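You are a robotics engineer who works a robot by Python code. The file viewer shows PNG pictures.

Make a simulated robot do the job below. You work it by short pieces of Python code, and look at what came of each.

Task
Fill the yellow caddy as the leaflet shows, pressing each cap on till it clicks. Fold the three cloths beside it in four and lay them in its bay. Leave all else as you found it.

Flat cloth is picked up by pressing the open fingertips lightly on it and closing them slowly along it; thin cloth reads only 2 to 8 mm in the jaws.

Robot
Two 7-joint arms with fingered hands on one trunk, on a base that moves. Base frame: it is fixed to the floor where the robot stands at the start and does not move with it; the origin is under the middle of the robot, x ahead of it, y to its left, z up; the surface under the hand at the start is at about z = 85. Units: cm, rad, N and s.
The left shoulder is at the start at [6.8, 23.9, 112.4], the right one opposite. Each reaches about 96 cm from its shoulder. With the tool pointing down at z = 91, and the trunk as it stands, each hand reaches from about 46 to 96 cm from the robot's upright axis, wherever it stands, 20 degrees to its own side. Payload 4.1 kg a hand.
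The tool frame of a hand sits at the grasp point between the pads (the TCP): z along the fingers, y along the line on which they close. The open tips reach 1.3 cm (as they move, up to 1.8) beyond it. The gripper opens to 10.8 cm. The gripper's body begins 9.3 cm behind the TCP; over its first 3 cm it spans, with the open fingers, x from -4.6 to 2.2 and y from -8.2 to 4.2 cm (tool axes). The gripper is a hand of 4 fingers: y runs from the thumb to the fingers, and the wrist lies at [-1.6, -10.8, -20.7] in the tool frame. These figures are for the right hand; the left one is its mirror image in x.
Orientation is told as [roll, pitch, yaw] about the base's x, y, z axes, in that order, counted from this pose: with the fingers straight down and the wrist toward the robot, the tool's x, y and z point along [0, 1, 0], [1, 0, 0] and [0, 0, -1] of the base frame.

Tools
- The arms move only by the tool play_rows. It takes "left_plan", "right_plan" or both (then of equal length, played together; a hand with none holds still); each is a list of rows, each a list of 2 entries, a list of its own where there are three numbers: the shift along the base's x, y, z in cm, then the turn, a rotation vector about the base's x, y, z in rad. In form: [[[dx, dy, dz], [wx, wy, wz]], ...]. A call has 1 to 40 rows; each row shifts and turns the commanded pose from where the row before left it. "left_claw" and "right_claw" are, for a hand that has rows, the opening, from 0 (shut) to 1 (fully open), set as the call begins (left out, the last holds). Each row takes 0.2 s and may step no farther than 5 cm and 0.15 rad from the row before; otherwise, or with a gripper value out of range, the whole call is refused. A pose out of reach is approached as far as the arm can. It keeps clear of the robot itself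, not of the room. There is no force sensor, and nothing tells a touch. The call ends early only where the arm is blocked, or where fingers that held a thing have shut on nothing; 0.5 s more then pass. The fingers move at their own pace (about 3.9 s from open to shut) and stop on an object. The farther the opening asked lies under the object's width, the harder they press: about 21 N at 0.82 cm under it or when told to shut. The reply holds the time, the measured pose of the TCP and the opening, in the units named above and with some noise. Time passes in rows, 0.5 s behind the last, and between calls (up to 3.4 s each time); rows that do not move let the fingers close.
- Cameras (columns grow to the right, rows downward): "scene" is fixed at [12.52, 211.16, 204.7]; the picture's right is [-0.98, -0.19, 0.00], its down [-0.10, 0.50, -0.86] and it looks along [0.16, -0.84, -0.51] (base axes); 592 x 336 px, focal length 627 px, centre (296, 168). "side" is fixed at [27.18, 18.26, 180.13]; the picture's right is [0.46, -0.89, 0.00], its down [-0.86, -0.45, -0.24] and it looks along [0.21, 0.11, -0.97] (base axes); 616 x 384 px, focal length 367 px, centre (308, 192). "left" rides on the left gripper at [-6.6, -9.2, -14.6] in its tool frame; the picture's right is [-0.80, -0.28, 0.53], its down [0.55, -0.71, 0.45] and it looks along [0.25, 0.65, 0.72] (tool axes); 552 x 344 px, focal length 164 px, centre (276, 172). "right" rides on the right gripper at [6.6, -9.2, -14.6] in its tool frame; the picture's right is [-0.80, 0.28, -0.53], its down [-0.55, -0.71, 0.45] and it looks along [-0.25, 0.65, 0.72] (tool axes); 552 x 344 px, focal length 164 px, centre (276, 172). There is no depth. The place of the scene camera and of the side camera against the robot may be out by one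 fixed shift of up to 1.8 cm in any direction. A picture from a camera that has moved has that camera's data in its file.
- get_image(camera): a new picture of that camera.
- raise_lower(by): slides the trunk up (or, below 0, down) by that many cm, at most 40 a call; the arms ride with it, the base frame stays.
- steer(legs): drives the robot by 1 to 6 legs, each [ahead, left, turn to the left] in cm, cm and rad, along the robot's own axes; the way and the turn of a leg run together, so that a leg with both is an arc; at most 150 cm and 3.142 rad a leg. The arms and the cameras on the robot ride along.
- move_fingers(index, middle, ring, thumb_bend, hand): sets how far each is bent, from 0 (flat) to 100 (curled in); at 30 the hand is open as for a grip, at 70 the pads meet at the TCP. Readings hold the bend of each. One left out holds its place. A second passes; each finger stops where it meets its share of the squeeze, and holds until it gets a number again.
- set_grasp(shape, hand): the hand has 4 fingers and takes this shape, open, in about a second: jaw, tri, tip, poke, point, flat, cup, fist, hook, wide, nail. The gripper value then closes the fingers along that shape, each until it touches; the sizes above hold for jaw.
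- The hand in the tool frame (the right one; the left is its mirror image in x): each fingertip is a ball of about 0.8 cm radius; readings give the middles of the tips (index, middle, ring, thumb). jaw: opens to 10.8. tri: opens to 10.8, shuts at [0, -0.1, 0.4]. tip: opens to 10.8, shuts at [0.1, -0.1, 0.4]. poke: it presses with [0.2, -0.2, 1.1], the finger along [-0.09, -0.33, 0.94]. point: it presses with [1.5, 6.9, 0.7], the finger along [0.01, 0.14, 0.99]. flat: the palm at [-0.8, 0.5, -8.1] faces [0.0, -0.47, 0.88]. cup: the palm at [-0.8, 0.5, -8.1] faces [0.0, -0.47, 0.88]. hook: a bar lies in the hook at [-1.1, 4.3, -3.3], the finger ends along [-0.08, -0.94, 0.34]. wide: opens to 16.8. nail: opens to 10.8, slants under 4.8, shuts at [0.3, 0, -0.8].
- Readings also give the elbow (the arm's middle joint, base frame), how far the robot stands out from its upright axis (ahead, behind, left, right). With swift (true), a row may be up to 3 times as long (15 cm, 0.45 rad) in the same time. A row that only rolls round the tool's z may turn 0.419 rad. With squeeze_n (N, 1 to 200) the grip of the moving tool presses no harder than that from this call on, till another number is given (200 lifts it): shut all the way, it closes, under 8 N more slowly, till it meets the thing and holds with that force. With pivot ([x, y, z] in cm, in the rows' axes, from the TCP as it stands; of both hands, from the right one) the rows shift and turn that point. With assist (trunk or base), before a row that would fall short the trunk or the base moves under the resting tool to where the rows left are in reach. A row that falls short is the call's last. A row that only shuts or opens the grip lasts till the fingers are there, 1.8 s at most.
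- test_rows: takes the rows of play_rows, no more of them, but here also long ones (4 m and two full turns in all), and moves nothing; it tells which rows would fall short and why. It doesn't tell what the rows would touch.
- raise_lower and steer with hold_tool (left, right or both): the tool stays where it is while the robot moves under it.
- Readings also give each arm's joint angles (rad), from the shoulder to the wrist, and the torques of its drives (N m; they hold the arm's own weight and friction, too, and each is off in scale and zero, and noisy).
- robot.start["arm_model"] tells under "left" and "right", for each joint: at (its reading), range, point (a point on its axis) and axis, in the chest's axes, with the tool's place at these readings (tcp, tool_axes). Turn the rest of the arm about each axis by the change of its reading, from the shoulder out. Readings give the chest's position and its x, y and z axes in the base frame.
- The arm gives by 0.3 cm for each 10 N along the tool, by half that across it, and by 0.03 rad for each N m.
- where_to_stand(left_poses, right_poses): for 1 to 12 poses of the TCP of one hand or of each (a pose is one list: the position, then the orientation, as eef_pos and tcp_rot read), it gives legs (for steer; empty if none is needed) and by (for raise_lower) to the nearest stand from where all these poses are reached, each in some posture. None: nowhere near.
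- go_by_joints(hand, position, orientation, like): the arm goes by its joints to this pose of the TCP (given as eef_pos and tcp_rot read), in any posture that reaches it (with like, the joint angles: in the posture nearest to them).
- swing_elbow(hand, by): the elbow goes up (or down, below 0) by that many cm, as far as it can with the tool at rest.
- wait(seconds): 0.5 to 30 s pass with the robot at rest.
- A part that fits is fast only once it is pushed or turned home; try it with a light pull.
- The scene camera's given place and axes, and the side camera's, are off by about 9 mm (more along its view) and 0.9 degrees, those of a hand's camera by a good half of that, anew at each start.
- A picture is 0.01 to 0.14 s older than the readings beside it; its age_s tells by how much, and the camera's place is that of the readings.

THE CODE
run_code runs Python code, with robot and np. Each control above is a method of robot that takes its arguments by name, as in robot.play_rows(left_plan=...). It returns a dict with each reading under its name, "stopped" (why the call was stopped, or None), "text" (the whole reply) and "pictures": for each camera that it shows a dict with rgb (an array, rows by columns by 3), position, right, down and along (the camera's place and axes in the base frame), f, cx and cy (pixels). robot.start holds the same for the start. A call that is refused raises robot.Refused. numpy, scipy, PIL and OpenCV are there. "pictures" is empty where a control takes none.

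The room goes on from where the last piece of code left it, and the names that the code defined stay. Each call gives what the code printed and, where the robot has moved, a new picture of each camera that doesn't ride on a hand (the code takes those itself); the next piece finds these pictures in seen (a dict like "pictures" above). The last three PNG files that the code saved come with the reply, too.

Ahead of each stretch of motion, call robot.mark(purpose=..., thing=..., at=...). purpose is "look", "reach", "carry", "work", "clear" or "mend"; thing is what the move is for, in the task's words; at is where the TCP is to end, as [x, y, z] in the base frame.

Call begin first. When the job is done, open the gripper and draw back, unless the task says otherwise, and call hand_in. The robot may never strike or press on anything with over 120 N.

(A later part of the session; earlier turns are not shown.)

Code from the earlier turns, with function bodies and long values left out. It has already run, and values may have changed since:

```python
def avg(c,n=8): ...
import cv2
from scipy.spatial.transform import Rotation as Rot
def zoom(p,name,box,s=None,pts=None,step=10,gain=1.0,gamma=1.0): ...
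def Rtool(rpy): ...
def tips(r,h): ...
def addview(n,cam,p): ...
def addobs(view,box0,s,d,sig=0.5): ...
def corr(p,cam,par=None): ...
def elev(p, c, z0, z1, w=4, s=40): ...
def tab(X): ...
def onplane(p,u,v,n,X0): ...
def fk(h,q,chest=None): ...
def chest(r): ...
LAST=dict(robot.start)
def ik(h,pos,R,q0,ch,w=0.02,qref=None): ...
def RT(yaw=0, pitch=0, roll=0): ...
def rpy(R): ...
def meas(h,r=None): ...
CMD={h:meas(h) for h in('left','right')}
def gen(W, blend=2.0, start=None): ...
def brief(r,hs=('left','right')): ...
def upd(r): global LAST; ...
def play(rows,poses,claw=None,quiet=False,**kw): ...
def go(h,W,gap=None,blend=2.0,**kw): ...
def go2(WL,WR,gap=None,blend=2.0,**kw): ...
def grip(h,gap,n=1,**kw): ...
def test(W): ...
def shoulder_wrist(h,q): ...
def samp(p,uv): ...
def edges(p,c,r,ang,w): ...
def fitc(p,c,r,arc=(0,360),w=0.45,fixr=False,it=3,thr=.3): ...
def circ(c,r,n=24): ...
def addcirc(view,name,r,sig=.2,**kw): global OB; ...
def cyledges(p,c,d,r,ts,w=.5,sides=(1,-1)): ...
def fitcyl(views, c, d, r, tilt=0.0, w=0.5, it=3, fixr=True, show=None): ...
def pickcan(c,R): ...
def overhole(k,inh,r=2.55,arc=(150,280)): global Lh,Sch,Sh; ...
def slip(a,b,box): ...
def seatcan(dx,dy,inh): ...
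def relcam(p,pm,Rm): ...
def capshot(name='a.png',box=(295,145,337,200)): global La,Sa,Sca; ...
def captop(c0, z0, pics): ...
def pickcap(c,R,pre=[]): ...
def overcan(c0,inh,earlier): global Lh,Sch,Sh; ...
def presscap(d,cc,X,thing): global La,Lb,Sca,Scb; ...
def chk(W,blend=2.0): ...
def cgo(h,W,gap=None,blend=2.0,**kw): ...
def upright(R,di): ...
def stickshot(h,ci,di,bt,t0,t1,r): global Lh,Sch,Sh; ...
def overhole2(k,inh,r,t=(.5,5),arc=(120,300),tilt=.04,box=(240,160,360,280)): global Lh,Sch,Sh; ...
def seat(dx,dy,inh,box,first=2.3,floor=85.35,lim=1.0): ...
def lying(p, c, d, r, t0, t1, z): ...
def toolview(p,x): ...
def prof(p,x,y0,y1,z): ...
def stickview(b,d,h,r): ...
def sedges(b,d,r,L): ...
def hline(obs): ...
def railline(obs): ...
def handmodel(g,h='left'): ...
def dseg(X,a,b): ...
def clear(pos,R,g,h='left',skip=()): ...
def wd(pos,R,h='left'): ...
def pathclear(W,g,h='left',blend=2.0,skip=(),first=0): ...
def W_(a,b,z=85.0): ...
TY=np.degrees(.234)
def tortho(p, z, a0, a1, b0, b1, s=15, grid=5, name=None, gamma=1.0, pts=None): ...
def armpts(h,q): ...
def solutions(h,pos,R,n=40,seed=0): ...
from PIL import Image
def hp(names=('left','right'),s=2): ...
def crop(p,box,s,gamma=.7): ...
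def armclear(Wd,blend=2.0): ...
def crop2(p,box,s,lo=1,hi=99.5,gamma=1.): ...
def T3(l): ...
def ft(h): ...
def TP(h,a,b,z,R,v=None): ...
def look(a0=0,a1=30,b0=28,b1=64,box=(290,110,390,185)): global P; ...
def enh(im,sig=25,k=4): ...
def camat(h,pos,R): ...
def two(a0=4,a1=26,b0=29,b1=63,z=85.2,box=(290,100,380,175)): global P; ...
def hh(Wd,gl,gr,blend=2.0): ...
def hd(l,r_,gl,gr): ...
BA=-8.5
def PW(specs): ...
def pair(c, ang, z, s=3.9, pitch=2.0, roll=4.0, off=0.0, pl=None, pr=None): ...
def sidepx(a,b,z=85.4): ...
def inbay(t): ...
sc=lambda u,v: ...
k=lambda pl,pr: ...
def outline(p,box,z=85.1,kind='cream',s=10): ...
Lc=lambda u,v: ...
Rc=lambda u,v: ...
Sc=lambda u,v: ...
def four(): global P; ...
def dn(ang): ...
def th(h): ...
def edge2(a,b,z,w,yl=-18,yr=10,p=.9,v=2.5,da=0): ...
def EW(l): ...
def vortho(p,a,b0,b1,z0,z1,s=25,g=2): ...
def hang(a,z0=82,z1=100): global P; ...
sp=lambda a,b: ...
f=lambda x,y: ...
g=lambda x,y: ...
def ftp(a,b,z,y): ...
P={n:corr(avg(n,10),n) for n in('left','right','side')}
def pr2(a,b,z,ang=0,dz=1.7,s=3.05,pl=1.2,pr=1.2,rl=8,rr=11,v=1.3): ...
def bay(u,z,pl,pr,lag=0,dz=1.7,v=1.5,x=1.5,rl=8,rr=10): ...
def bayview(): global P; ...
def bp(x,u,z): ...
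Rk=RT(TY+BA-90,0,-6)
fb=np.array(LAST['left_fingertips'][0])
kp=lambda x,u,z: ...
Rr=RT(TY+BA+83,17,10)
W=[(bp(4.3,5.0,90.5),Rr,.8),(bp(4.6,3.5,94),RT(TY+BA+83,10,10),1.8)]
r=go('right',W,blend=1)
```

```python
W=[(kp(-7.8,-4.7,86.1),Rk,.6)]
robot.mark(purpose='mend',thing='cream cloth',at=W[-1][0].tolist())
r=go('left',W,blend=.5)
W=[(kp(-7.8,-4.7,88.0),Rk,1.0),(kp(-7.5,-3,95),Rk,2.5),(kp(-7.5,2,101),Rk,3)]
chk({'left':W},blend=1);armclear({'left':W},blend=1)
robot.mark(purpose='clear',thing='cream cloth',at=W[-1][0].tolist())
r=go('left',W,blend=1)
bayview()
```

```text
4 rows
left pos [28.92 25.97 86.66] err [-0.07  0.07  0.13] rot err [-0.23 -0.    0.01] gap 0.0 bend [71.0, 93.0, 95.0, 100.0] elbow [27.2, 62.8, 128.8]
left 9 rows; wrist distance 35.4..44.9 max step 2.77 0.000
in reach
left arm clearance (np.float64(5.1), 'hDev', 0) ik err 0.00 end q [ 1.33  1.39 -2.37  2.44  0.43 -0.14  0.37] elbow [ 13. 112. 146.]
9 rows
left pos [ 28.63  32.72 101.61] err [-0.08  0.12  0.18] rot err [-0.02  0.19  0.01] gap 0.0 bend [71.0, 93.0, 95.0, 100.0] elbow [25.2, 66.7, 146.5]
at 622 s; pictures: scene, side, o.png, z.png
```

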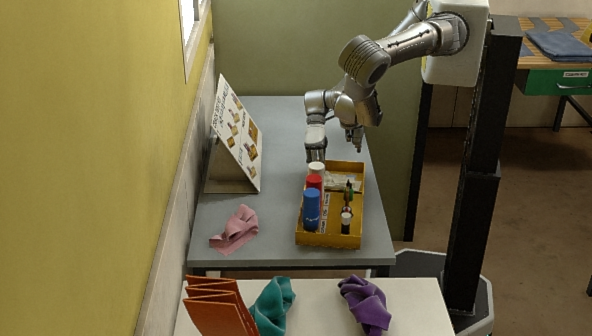

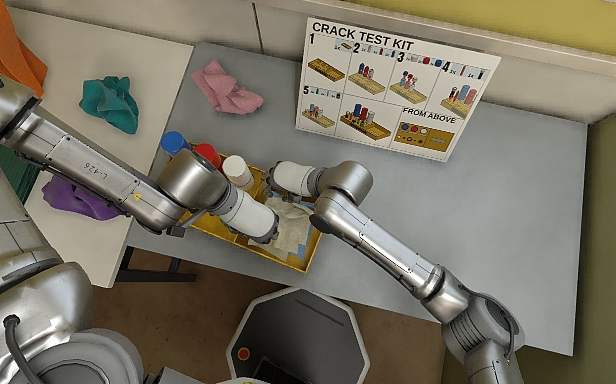

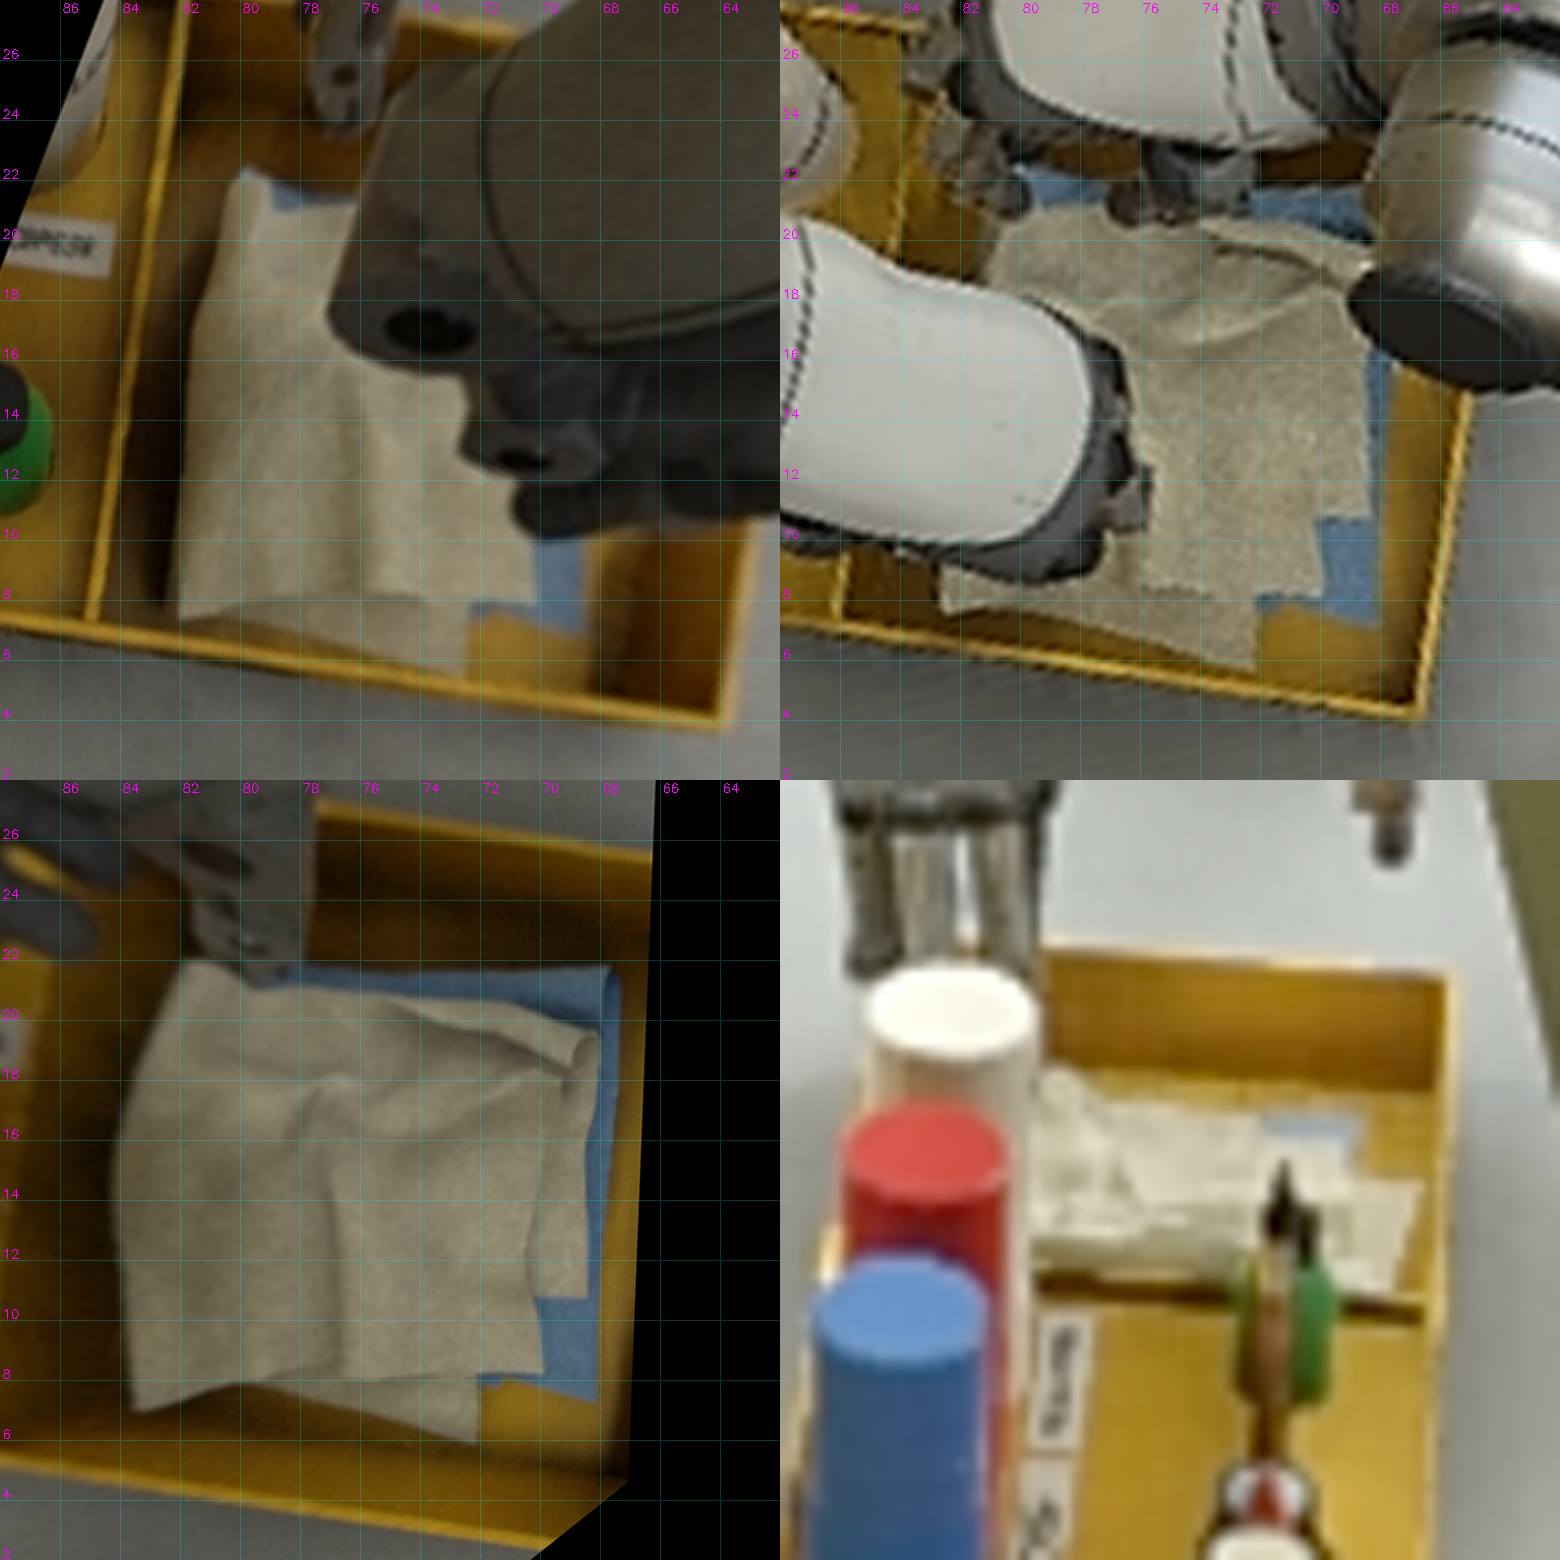

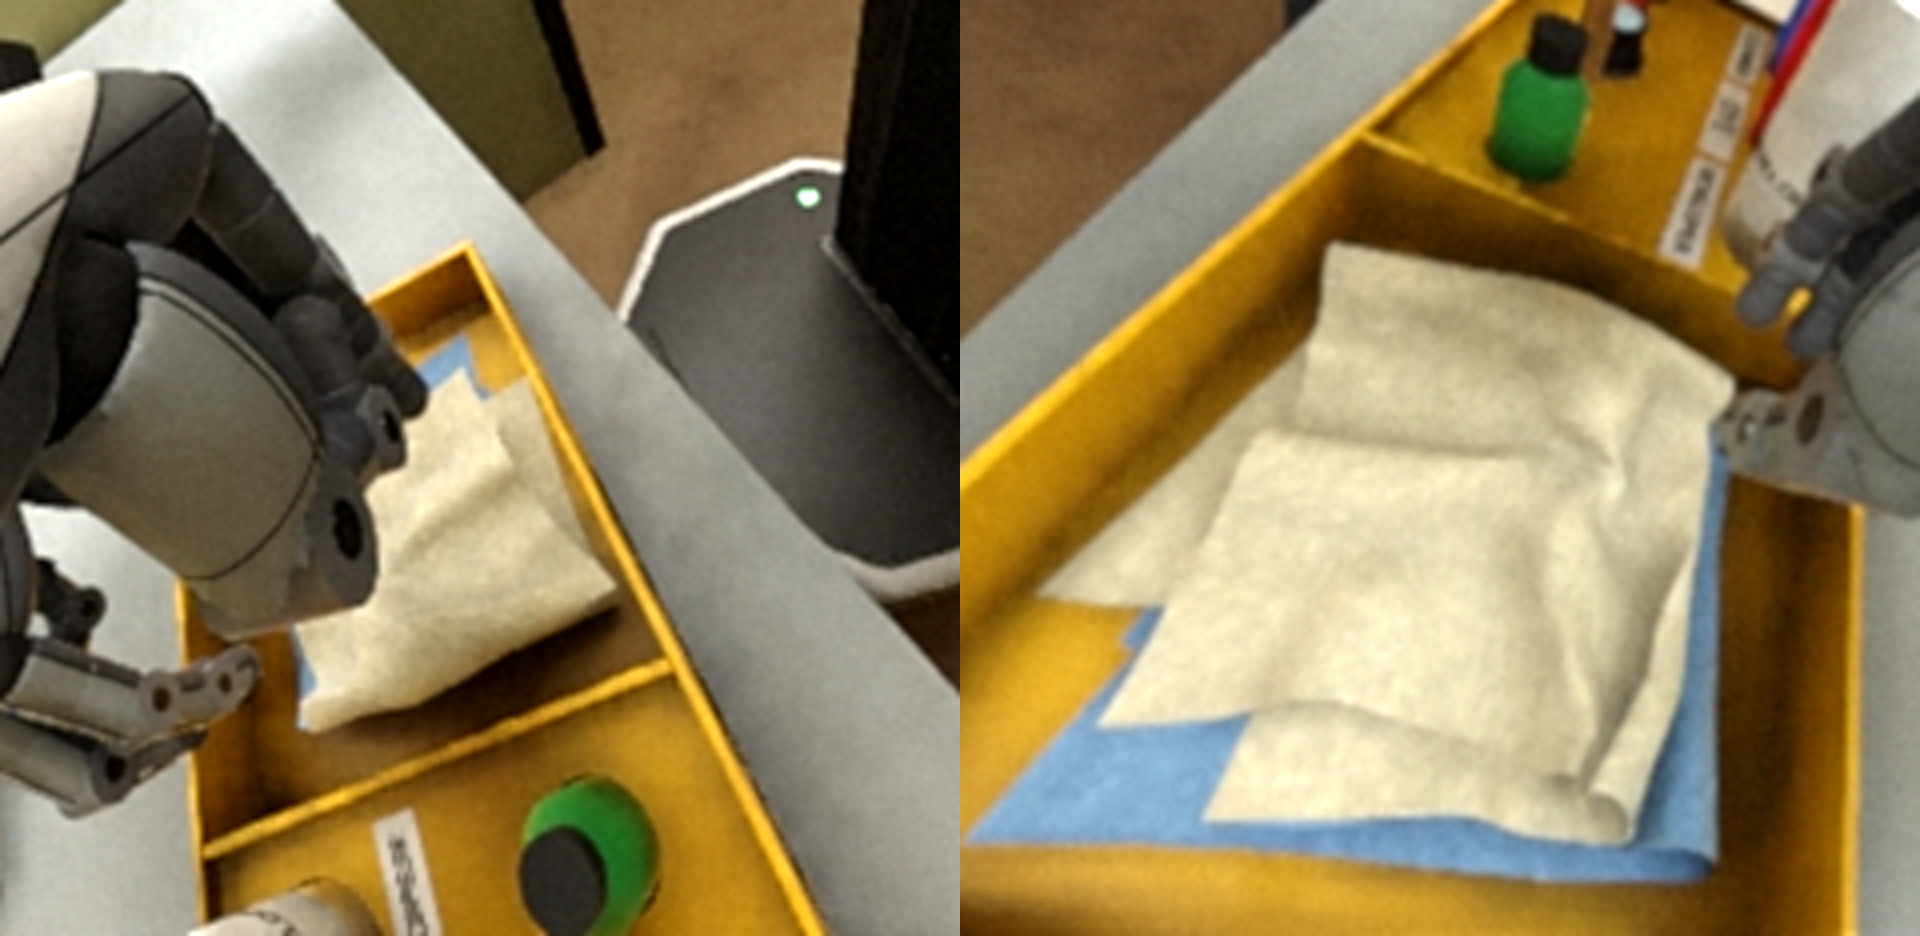

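```python
W=[(kp(-7.7,-1.0,89),Rk,3),(kp(-7.85,-1.3,87.3),Rk,1.2),(kp(-7.85,-1.3,86.1),Rk,.7)]
robot.mark(purpose='mend',thing='cream cloth',at=kp(-7.6,-3.9,86.1).tolist())
r=go('left',W,blend=.5)
r=go('left',[(kp(-7.8,-3.0,86.1),Rk,.5),(kp(-7.5,-3.9,86.15),Rk,.5)],blend=.5)
r=go('left',[(kp(-7.55,-3.9,88.3),Rk,1.0),(kp(-5.5,-3.0,91),Rk,2)],blend=.8)
bayview()
```

```text
8 rows
left pos [28.57 29.34 86.67] err [-0.08  0.06  0.14] rot err [-0.03  0.3   0.01] gap 0.0 bend [71.0, 93.0, 95.0, 100.0] elbow [26.2, 64.3, 130.7]
6 rows
left pos [29.09 26.83 86.72] err [-0.13  0.11  0.14] rot err [0.09 0.31 0.01] gap 0.0 bend [71.0, 93.0, 95.0, 100.0] elbow [27.3, 63.0, 129.5]
5 rows
left pos [31.03 27.87 91.63] err [-0.1   0.08  0.2 ] rot err [-0.03  0.3   0.01] gap 0.0 bend [71.0, 93.0, 95.0, 100.0] elbow [28.8, 63.7, 134.8]
at 627 s; pictures: scene, side, o.png, z.png
```

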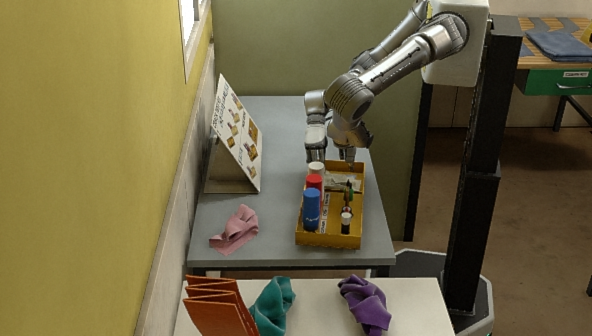

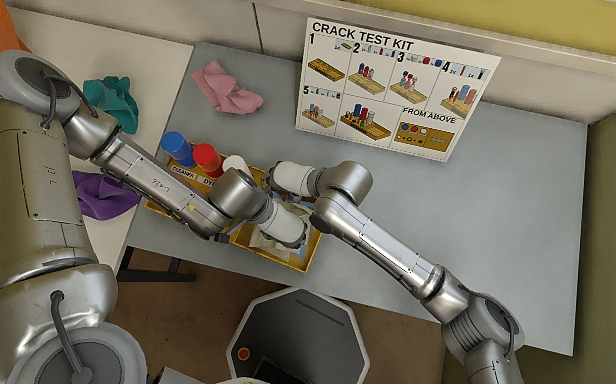

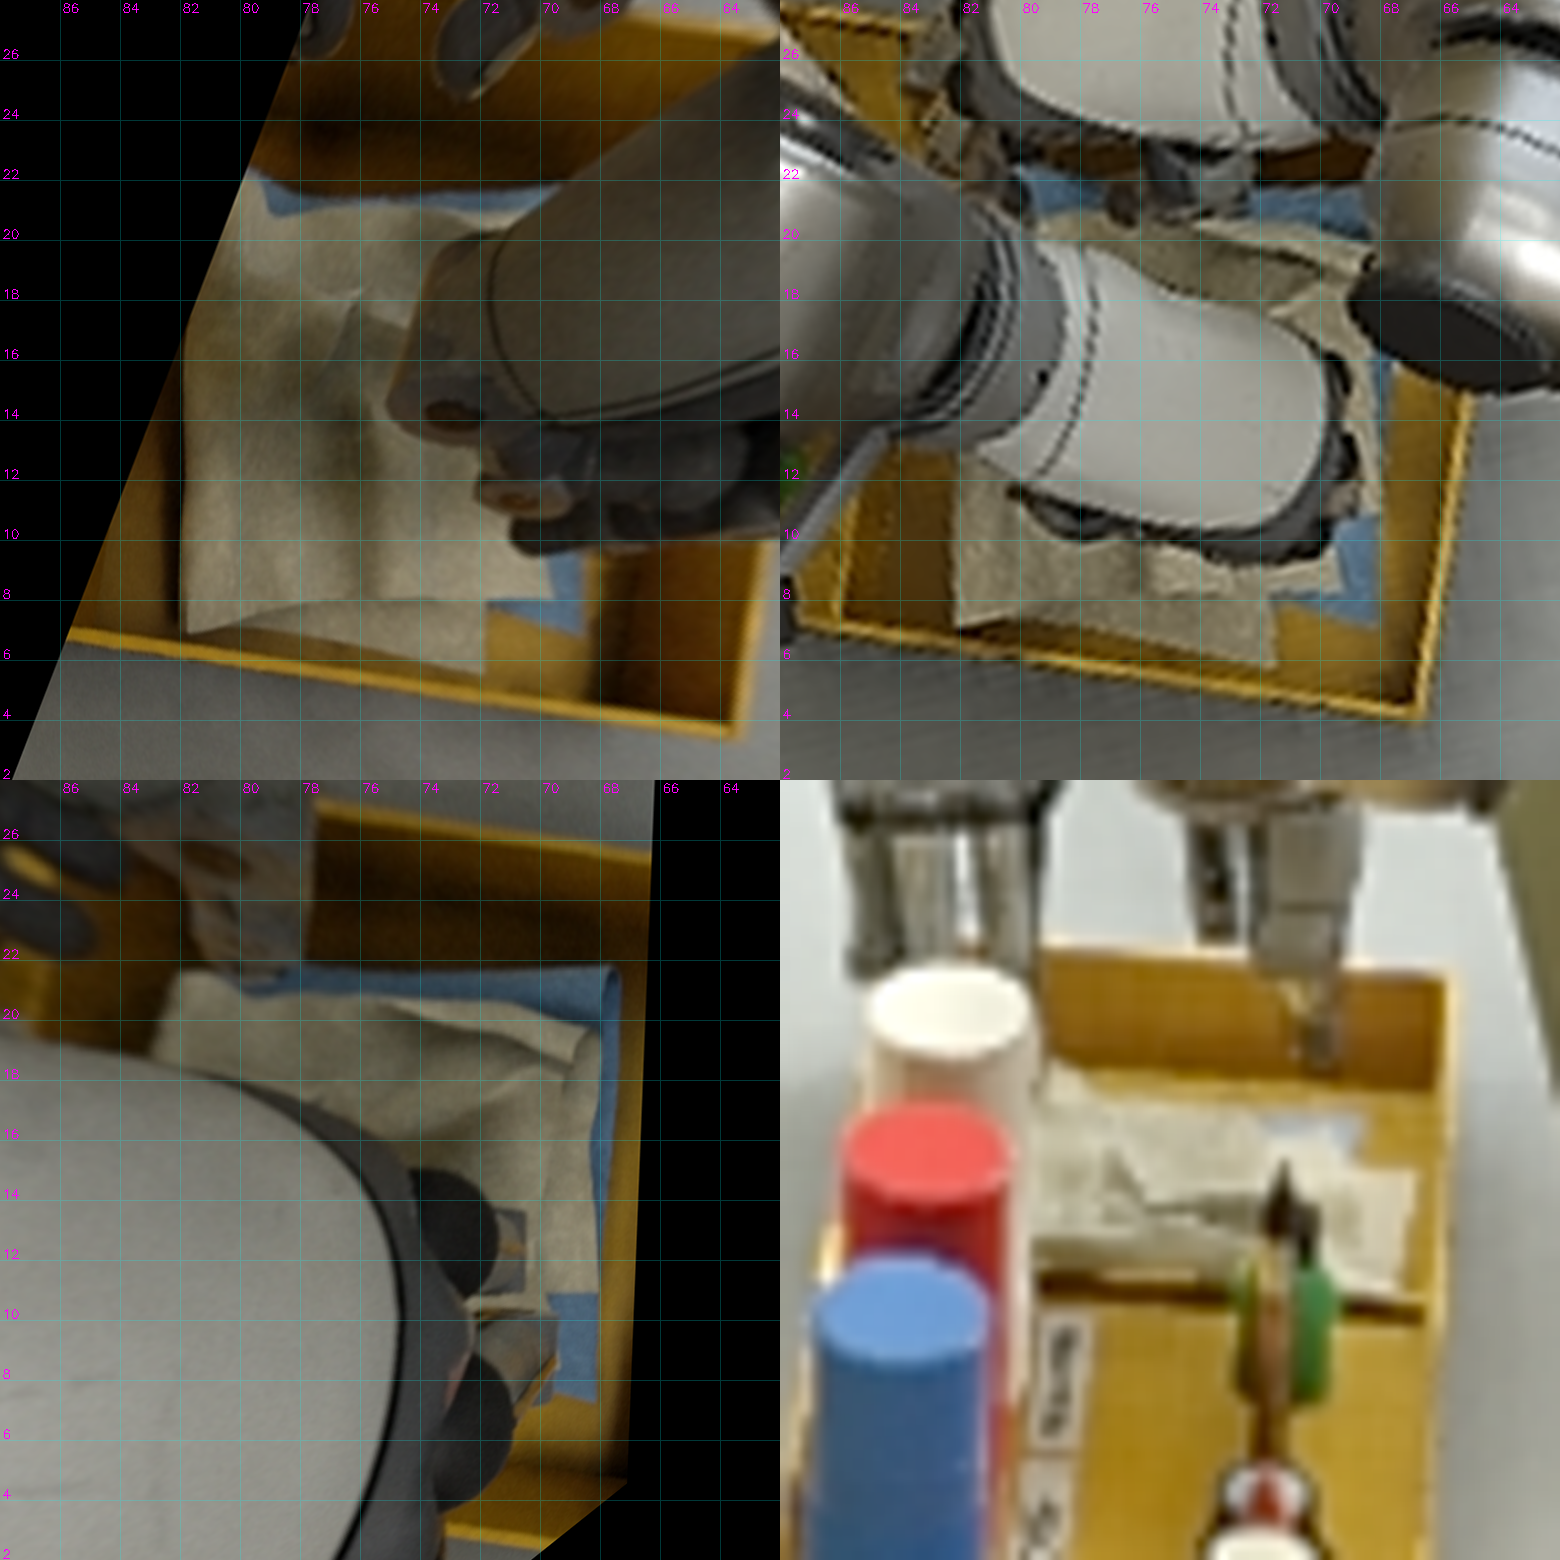

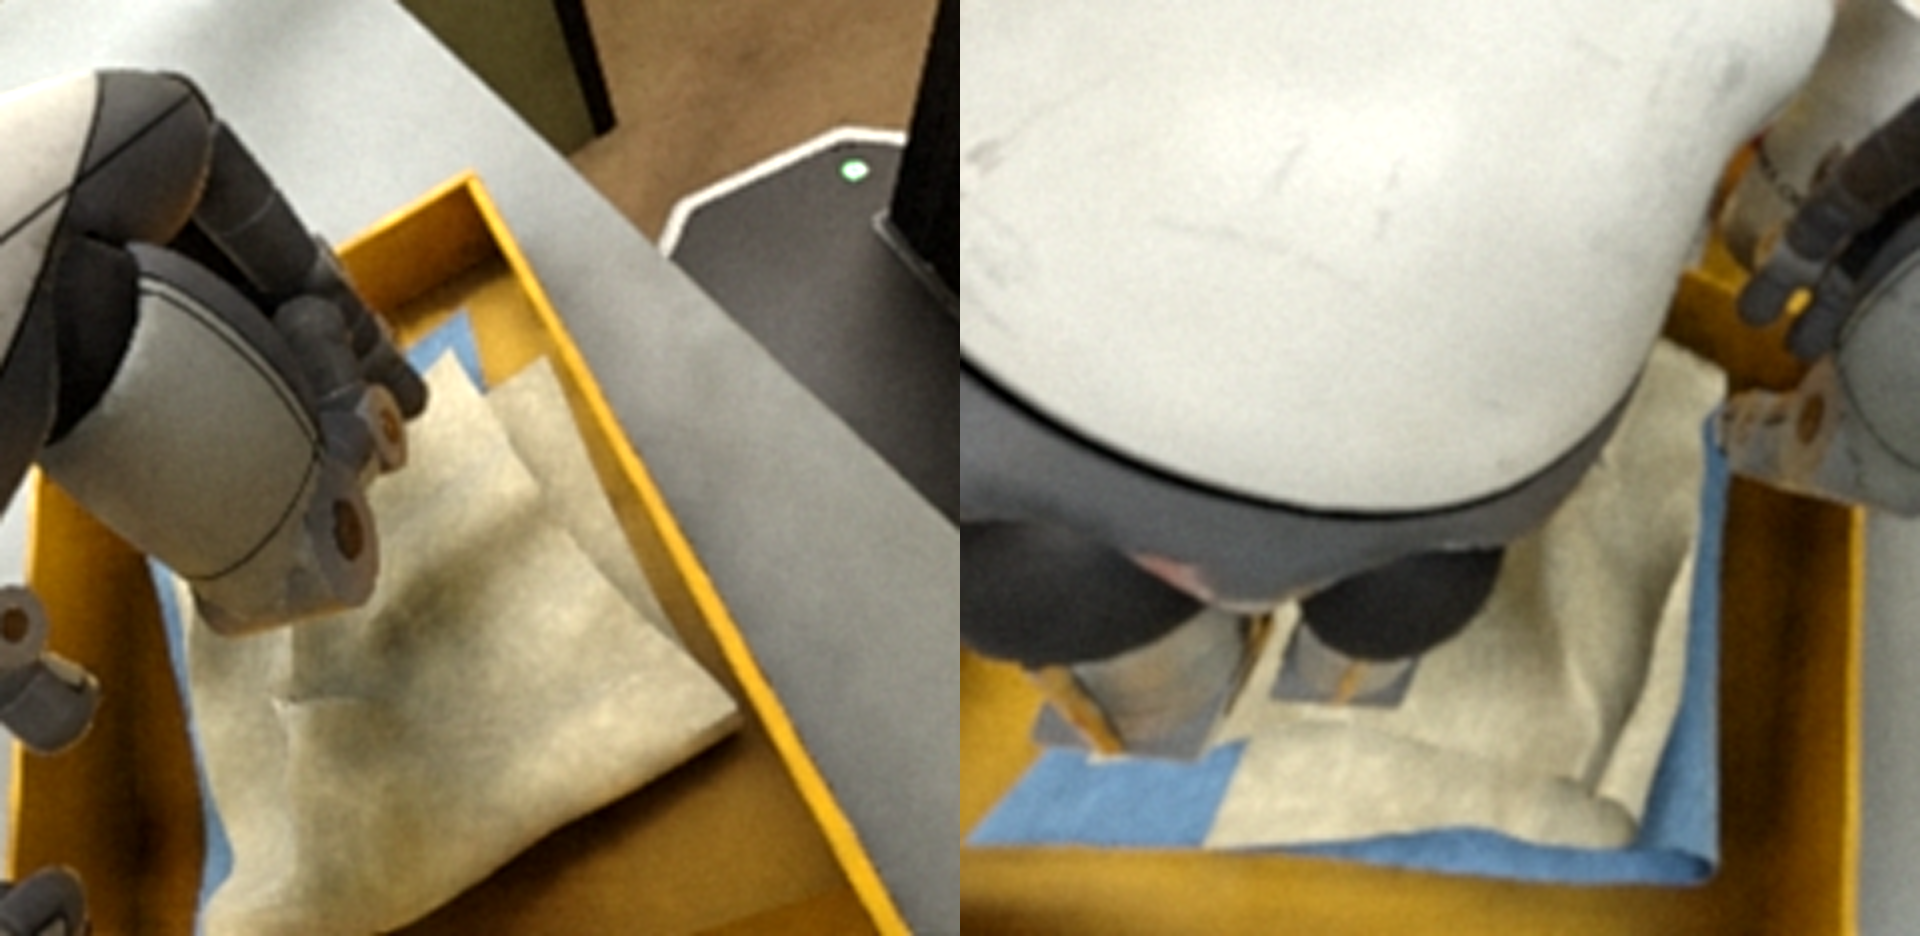

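```python
kt=lambda a,b,z: W_(a,b,z)-Rk@fb
print(LAST['left_fingertips'][0],LAST['left_joint torques'])
W=[(kt(12.6,69.0,89.2),Rk,2),(kt(12.6,68.9,86.4),Rk,.7)]
chk({'left':W},blend=.6);armclear({'left':W},blend=.6)
print(np.linalg.norm(W[-1][0]-CMD['right'][0]))
robot.mark(purpose='mend',thing='cream cloth',at=kt(10.3,69.3,86.4).tolist())
r=go('left',W,blend=.6)
print(LAST['left_fingertips'][0],tab(tips(LAST,'left')[0]).round(2),LAST['left_joint torques'])
bayview()
```

```text
[-0.25, -0.01, 0.3] [13.89, 7.93, 4.04, 4.37, -0.51, 0.76, 0.12]
left 8 rows; wrist distance 42.7..48.6 max step 1.77 0.000
left hand would fall short: row 4, 5, 6, 7, 8 (row 4: the arm would meet the other arm; short by 0.4 cm and 0.0 rad; the last pose is in reach with the trunk moved by -5.0 cm; with assist the robot looks for a place from which the rows are in reach)
left fingertips at the last pose, as now bent (base frame): [[34.9, 25.3, 86.7], [36.6, 25.8, 91.9], [38.4, 26.4, 92.6], [35.0, 25.6, 91.4]]
left arm clearance (np.float64(2.9), 'hDev', 8) ik err 0.00 end q [ 1.    0.98 -2.07  1.99  0.42 -0.13  0.47] elbow [ 18. 104. 131.]
12.950190214106712
8 rows
left pos [35.02 25.82 89.88] err [-0.2   0.6   3.05] rot err [-0.15 -2.53  1.39] gap 0.0 bend [71.0, 93.0, 95.0, 100.0] elbow [30.0, 62.1, 132.5]
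[-0.25, -0.01, 0.3] [12.65 69.92 89.6 ] [17.92, 7.32, 7.58, -0.02, -0.5, 0.42, 0.17]
at 629 s; pictures: scene, side, o.png, z.png
```

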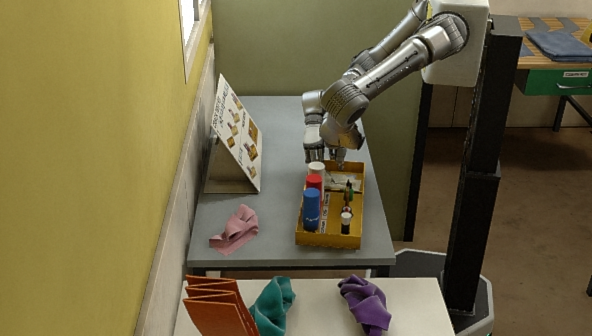

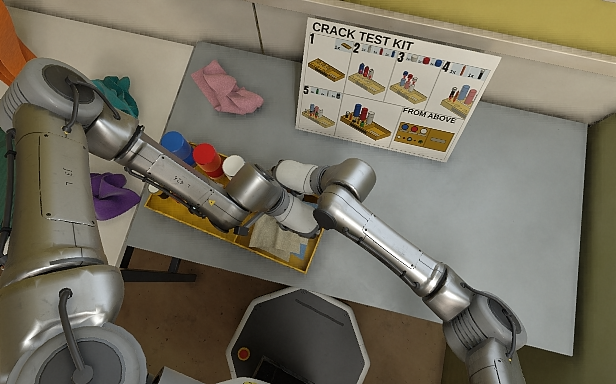

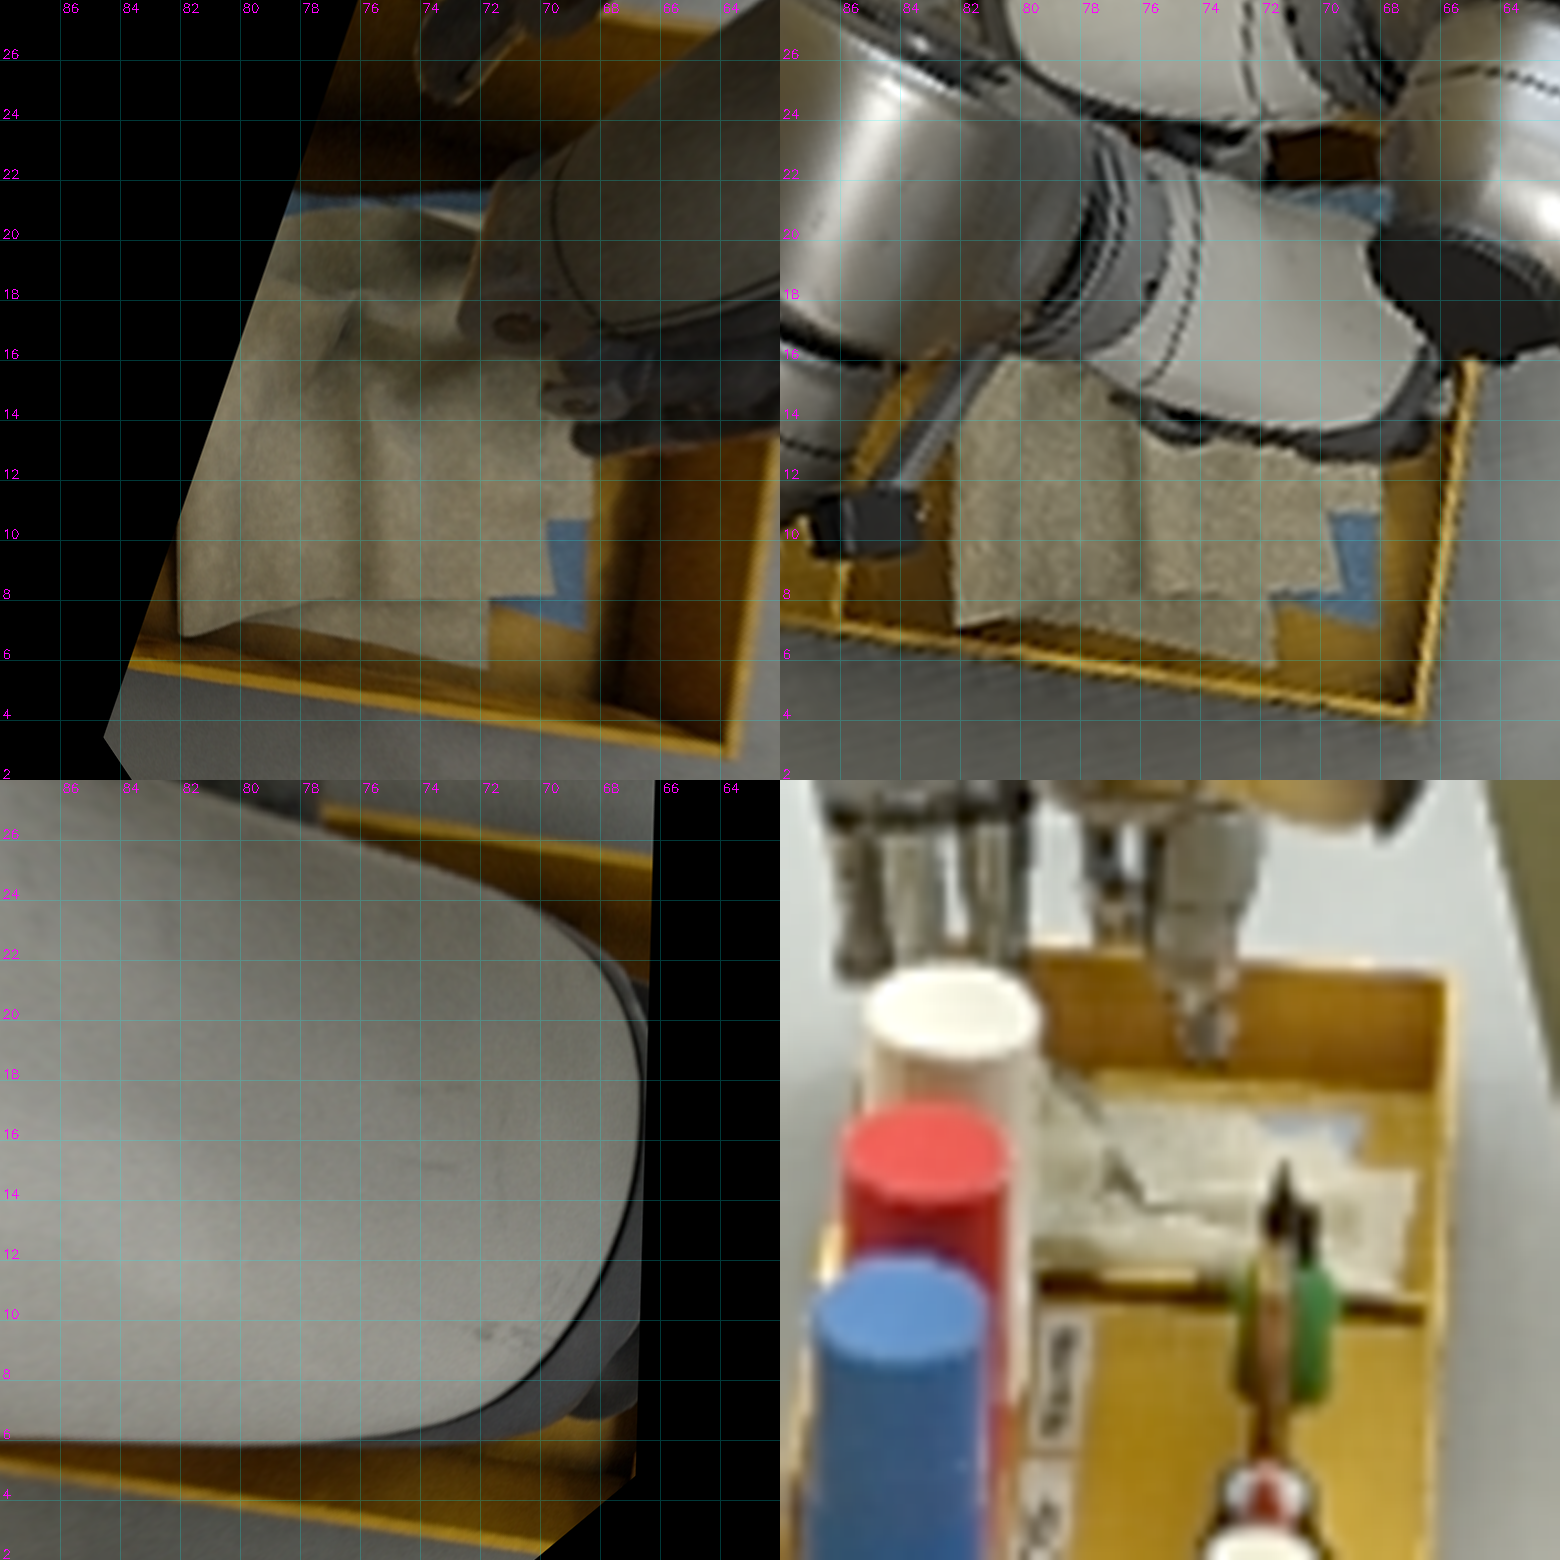

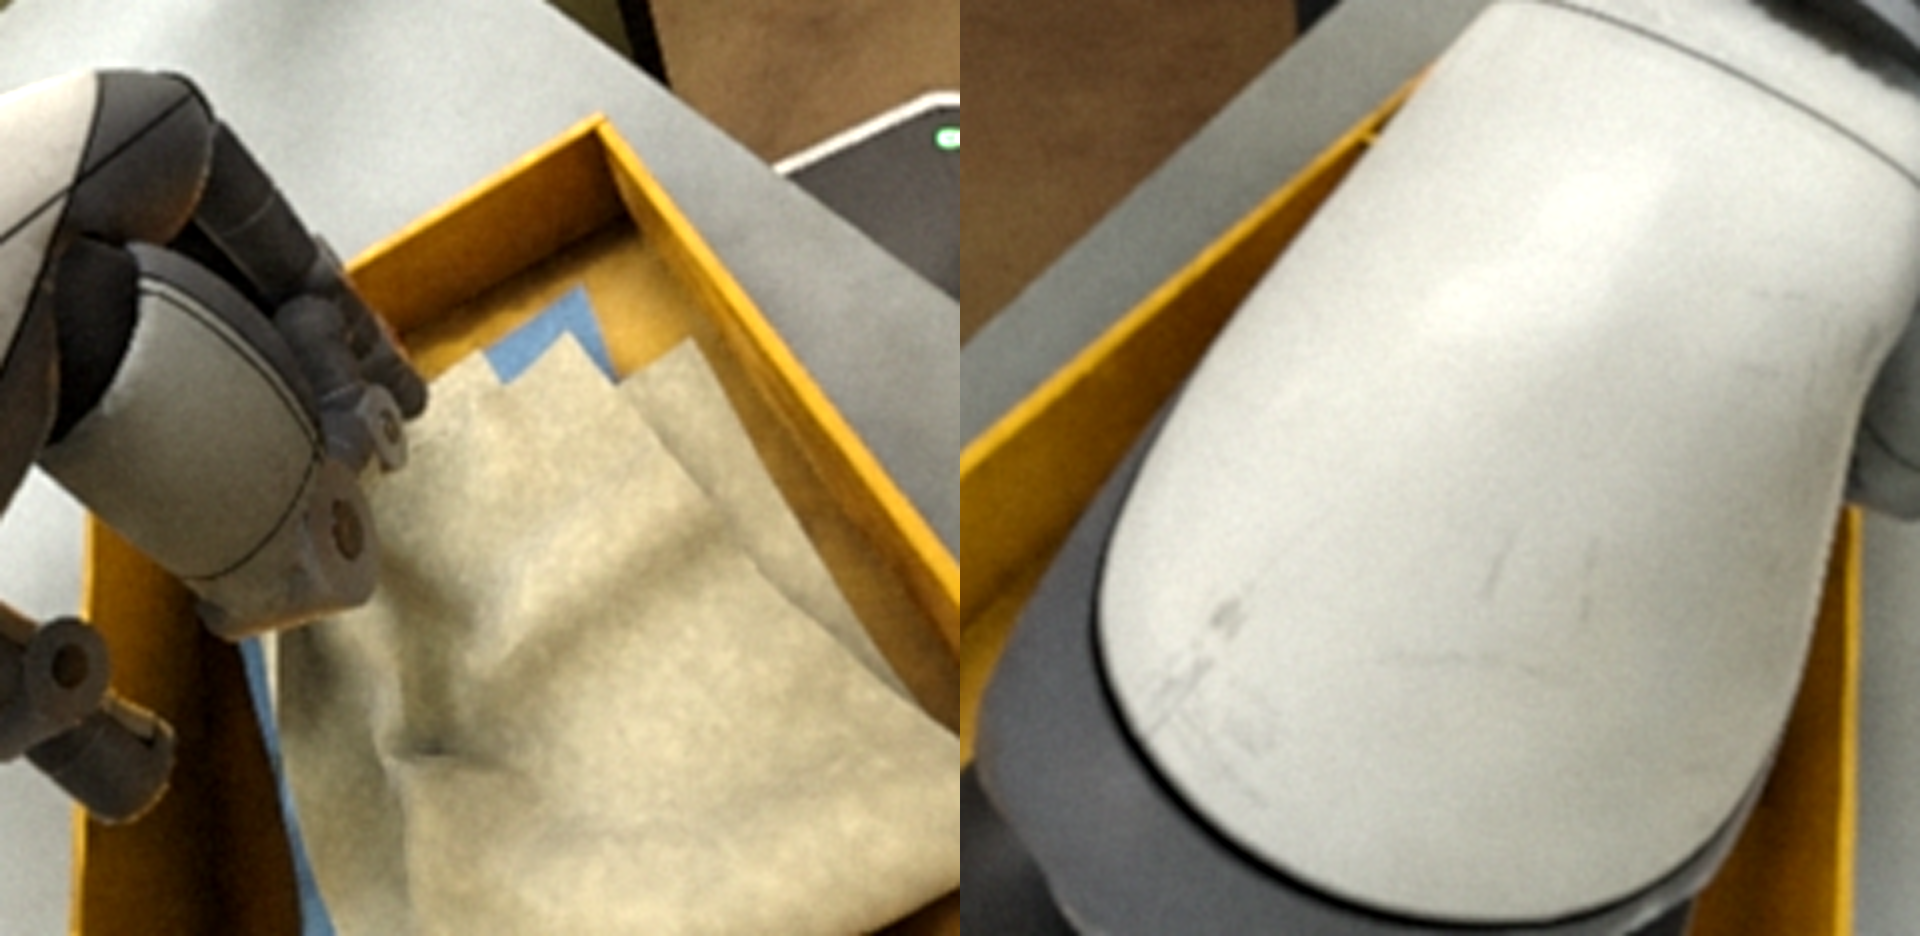

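```python
print(r['text'][:2500])
print(r['stopped'])
for h in('left','right'):
    p,R=meas(h);print(h,tab(p).round(2),'cmd',tab(CMD[h][0]).round(2),np.degrees(Rot.from_matrix(R@CMD[h][1].T).as_rotvec()).round(2),LAST[h+'_joint torques'])
print(hd(meas('left'),meas('right'),0,2))
```

```text
clock: 628.6
left_eef_pos: [35.02, 25.82, 89.88]
left_tcp_rot: [-0.061, -0.007, -1.461]
left_finger_gap: 0.0
left_shape: poke
left_bend: [71.0, 93.0, 95.0, 100.0]
left_fingertips: [[-0.25, -0.01, 0.3], [0.89, -0.42, -5.16], [2.76, -0.81, -6.0], [-0.58, -0.35, -4.4]]
left_joint angles: [0.967, 1.068, -2.002, 2.101, 0.36, -0.222, 0.48]
left_joint torques: [17.92, 7.32, 7.58, -0.02, -0.5, 0.42, 0.17]
left_elbow: [30.0, 62.1, 132.5]
left hand out of reach, approached as far as the arm can: row 4 (row 4: the arm would meet the other arm; short by 0.4 cm and 0.0 rad)
right_eef_pos: [40.69, 34.46, 93.85]
right_tcp_rot: [0.197, -0.189, 1.543]
right_finger_gap: 2.0
right_shape: tri
right_bend: [63.0, 63.0, 95.0, 62.0]
right_fingertips: [[0.84, 1.65, 0.37], [-0.94, 1.7, 0.39], [-2.72, -0.67, -6.03], [-0.15, -2.0, 0.31]]
right_joint angles: [0.724, 0.087, -1.169, 1.541, 1.051, -0.878, -0.225]
right_joint torques: [16.18, -8.72, 5.28, 12.42, 1.03, 1.47, 0.23]
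right_elbow: [31.4, -11.5, 113.1]
left joints allow a turn about the tool's z of: [0.0, -2.269]
trunk travel left (down, up): [-92.1, 1.9]
robot x, y, heading: [-2.16, 9.53, -0.001]
stands out: [53.0, 29.0, 61.0, 30.0]
chest position: [-1.86, 9.99, 141.36]
chest axes: [[1.0, 0.0001, -0.0032], [-0.0001, 1.0, -0.0021], [0.0032, 0.0021, 1.0]]
None
left [12.92 69.88 89.88] cmd [12.97 69.25 86.83] [-0.15 -2.53  1.39] [17.92, 7.32, 7.58, -0.02, -0.5, 0.42, 0.17]
right [20.43 76.97 93.85] cmd [20.17 77.28 94.  ] [0.87 1.24 0.73] [16.18, -8.72, 5.28, 12.42, 1.03, 1.47, 0.23]
0.13
at 629 s; pictures: none, as the robot has not moved
```

```python
def hh1(W,h,g,go_,blend=2.0):
    rows,poses=gen({h:W},blend);o='left' if h=='right' else 'right'
    d=[hd(p,meas(o),g,go_) if h=='left' else hd(meas(o),p,go_,g) for p in poses[h]]
    print('to other hand',np.round(d[:12],1),'min after 2:',min(d[2:]));return min(d[2:])
W=[(W_(22.5,76.3,95.5),RT(TY+BA+83,10,10),1.2),(W_(27,72,100),RT(TY+BA+80,8,6),2.5),(W_(27,56,103),RT(TY+50,4,2),3.5),(W_(22,42,106),RT(TY+10,1,0),3.5)]
hh1(W,'right',2,0);pathclear(W,2,'right');ok=chk({'right':W});armclear({'right':W})
```

```text
to other hand [-0.4 -0.2  0.4  0.9  1.5  2.5  3.6  5.1  7.1  7.8  8.6 10.2] min after 2: 0.44
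least clearance ((np.float64(3.25), 'hDev'), 0)
right 19 rows; wrist distance 40.4..61.5 max step 3.30 0.113
in reach
right arm clearance (np.float64(12.5), 'partition', 19) ik err 0.00 end q [ 0.44  0.54 -0.8   2.25  0.3  -1.53  0.74] elbow [-11.  18. 112.]
at 629 s; pictures: scene, side
```

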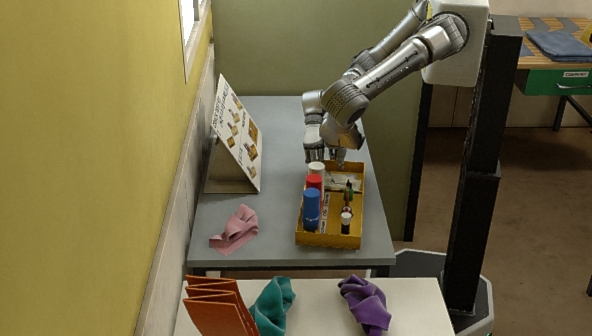

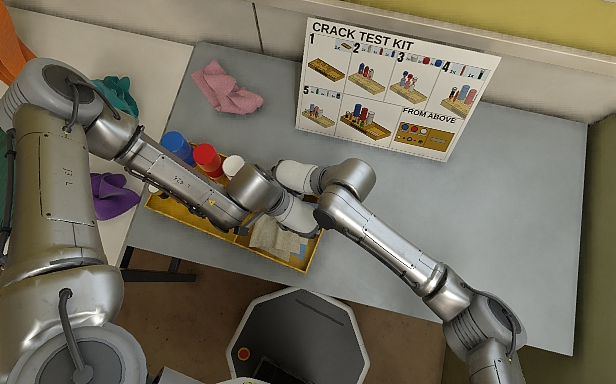

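```python
robot.mark(purpose='clear',thing='cream cloth',at=W[-1][0].tolist())
r=go('right',W)
p,R=meas('left');print('left',tab(p).round(2),np.degrees(Rot.from_matrix(R@Rk.T).as_rotvec()).round(2),LAST['left_joint torques'],tab(tips(LAST,'left')[0]).round(2))
t=robot.test_rows(left_plan=[[[0,0,0],[0,0,0]]]);print(t['text'][:800])
```

```text
19 rows
right pos [ 50.25   0.71 105.95] err [-0.07 -0.1  -0.05] rot err [-0.17 -0.04  0.2 ] gap 1.92 bend [63.0, 63.0, 95.0, 63.0] elbow [23.7, -31.3, 112.3]
left [12.74 69.52 89.68] [0.09 0.31 0.01] [15.26, 8.46, 4.52, 4.25, -0.58, 0.88, 0.24] [12.46 69.57 89.41]
every row is in reach
left fingertips at the last pose, as now bent (base frame): [[34.7, 25.5, 89.3], [36.4, 26.0, 94.6], [38.2, 26.6, 95.3], [34.8, 25.8, 94.1]]
at 633 s; pictures: scene, side
```

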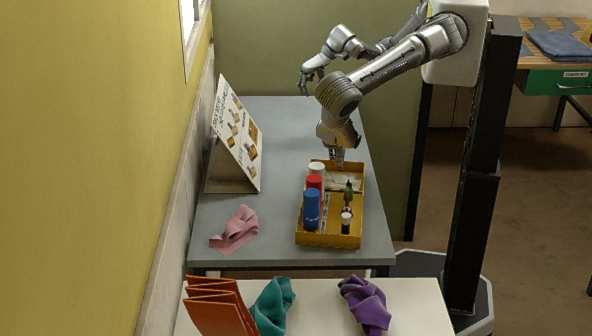

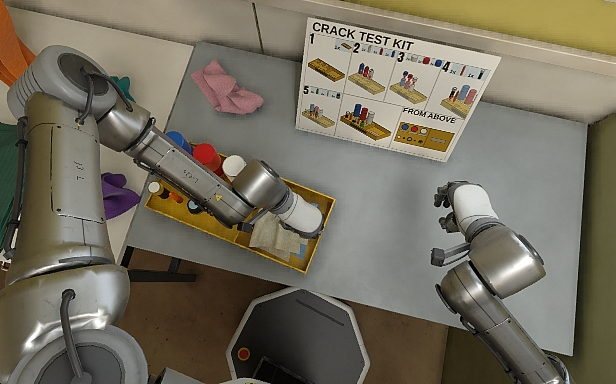

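```python
fb=np.array(LAST['left_fingertips'][0])
CMD['left']=(meas('left')[0]-[-.05,.05,.12],Rk)
W=[(kt(12.6,68.95,88.2),Rk,1.2),(kt(12.6,68.95,86.45),Rk,.6)]
assert chk({'left':W},blend=.5);armclear({'left':W},blend=.5)
robot.mark(purpose='mend',thing='cream cloth',at=kt(10.3,69.3,86.45).tolist())
r=go('left',W,blend=.5)
print(LAST['left_fingertips'][0],tab(tips(LAST,'left')[0]).round(2),LAST['left_joint torques'])
def bv2():
    global P
    P={n:corr(avg(n,5),n) for n in('left','side','scene')}
    a=tortho(P['left'],86.4,2,28,62,88,30,2);s=tortho(P['side'],86.4,2,28,62,88,30,2)
    c=cv2.resize(crop(P['scene'],(300,145,375,215),10),(780,780));d=cv2.resize(crop2(P['left'],(210,130,420,340),4,2,99.5),(780,780))
    Image.fromarray(np.vstack([np.hstack([a,s]),np.hstack([d,c])])).save('o.png')
bv2()
```

```text
left 5 rows; wrist distance 46.5..48.7 max step 0.79 0.000
in reach
left arm clearance (np.float64(3.1), 'hDev', 5) ik err 0.00 end q [ 0.99  0.98 -2.06  1.98  0.42 -0.14  0.47] elbow [ 18. 103. 131.]
5 rows
left pos [35.26 24.7  87.69] err [ 0.05 -0.16  0.97] rot err [-1.17 -0.43 -0.1 ] gap 0.0 bend [71.0, 93.0, 95.0, 100.0] elbow [31.8, 60.1, 131.5]
[-0.25, -0.01, 0.3] [12.61 68.78 87.42] [9.9, 7.02, -0.38, -1.21, 0.17, -1.76, 0.1]
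at 635 s; pictures: scene, side, o.png
```

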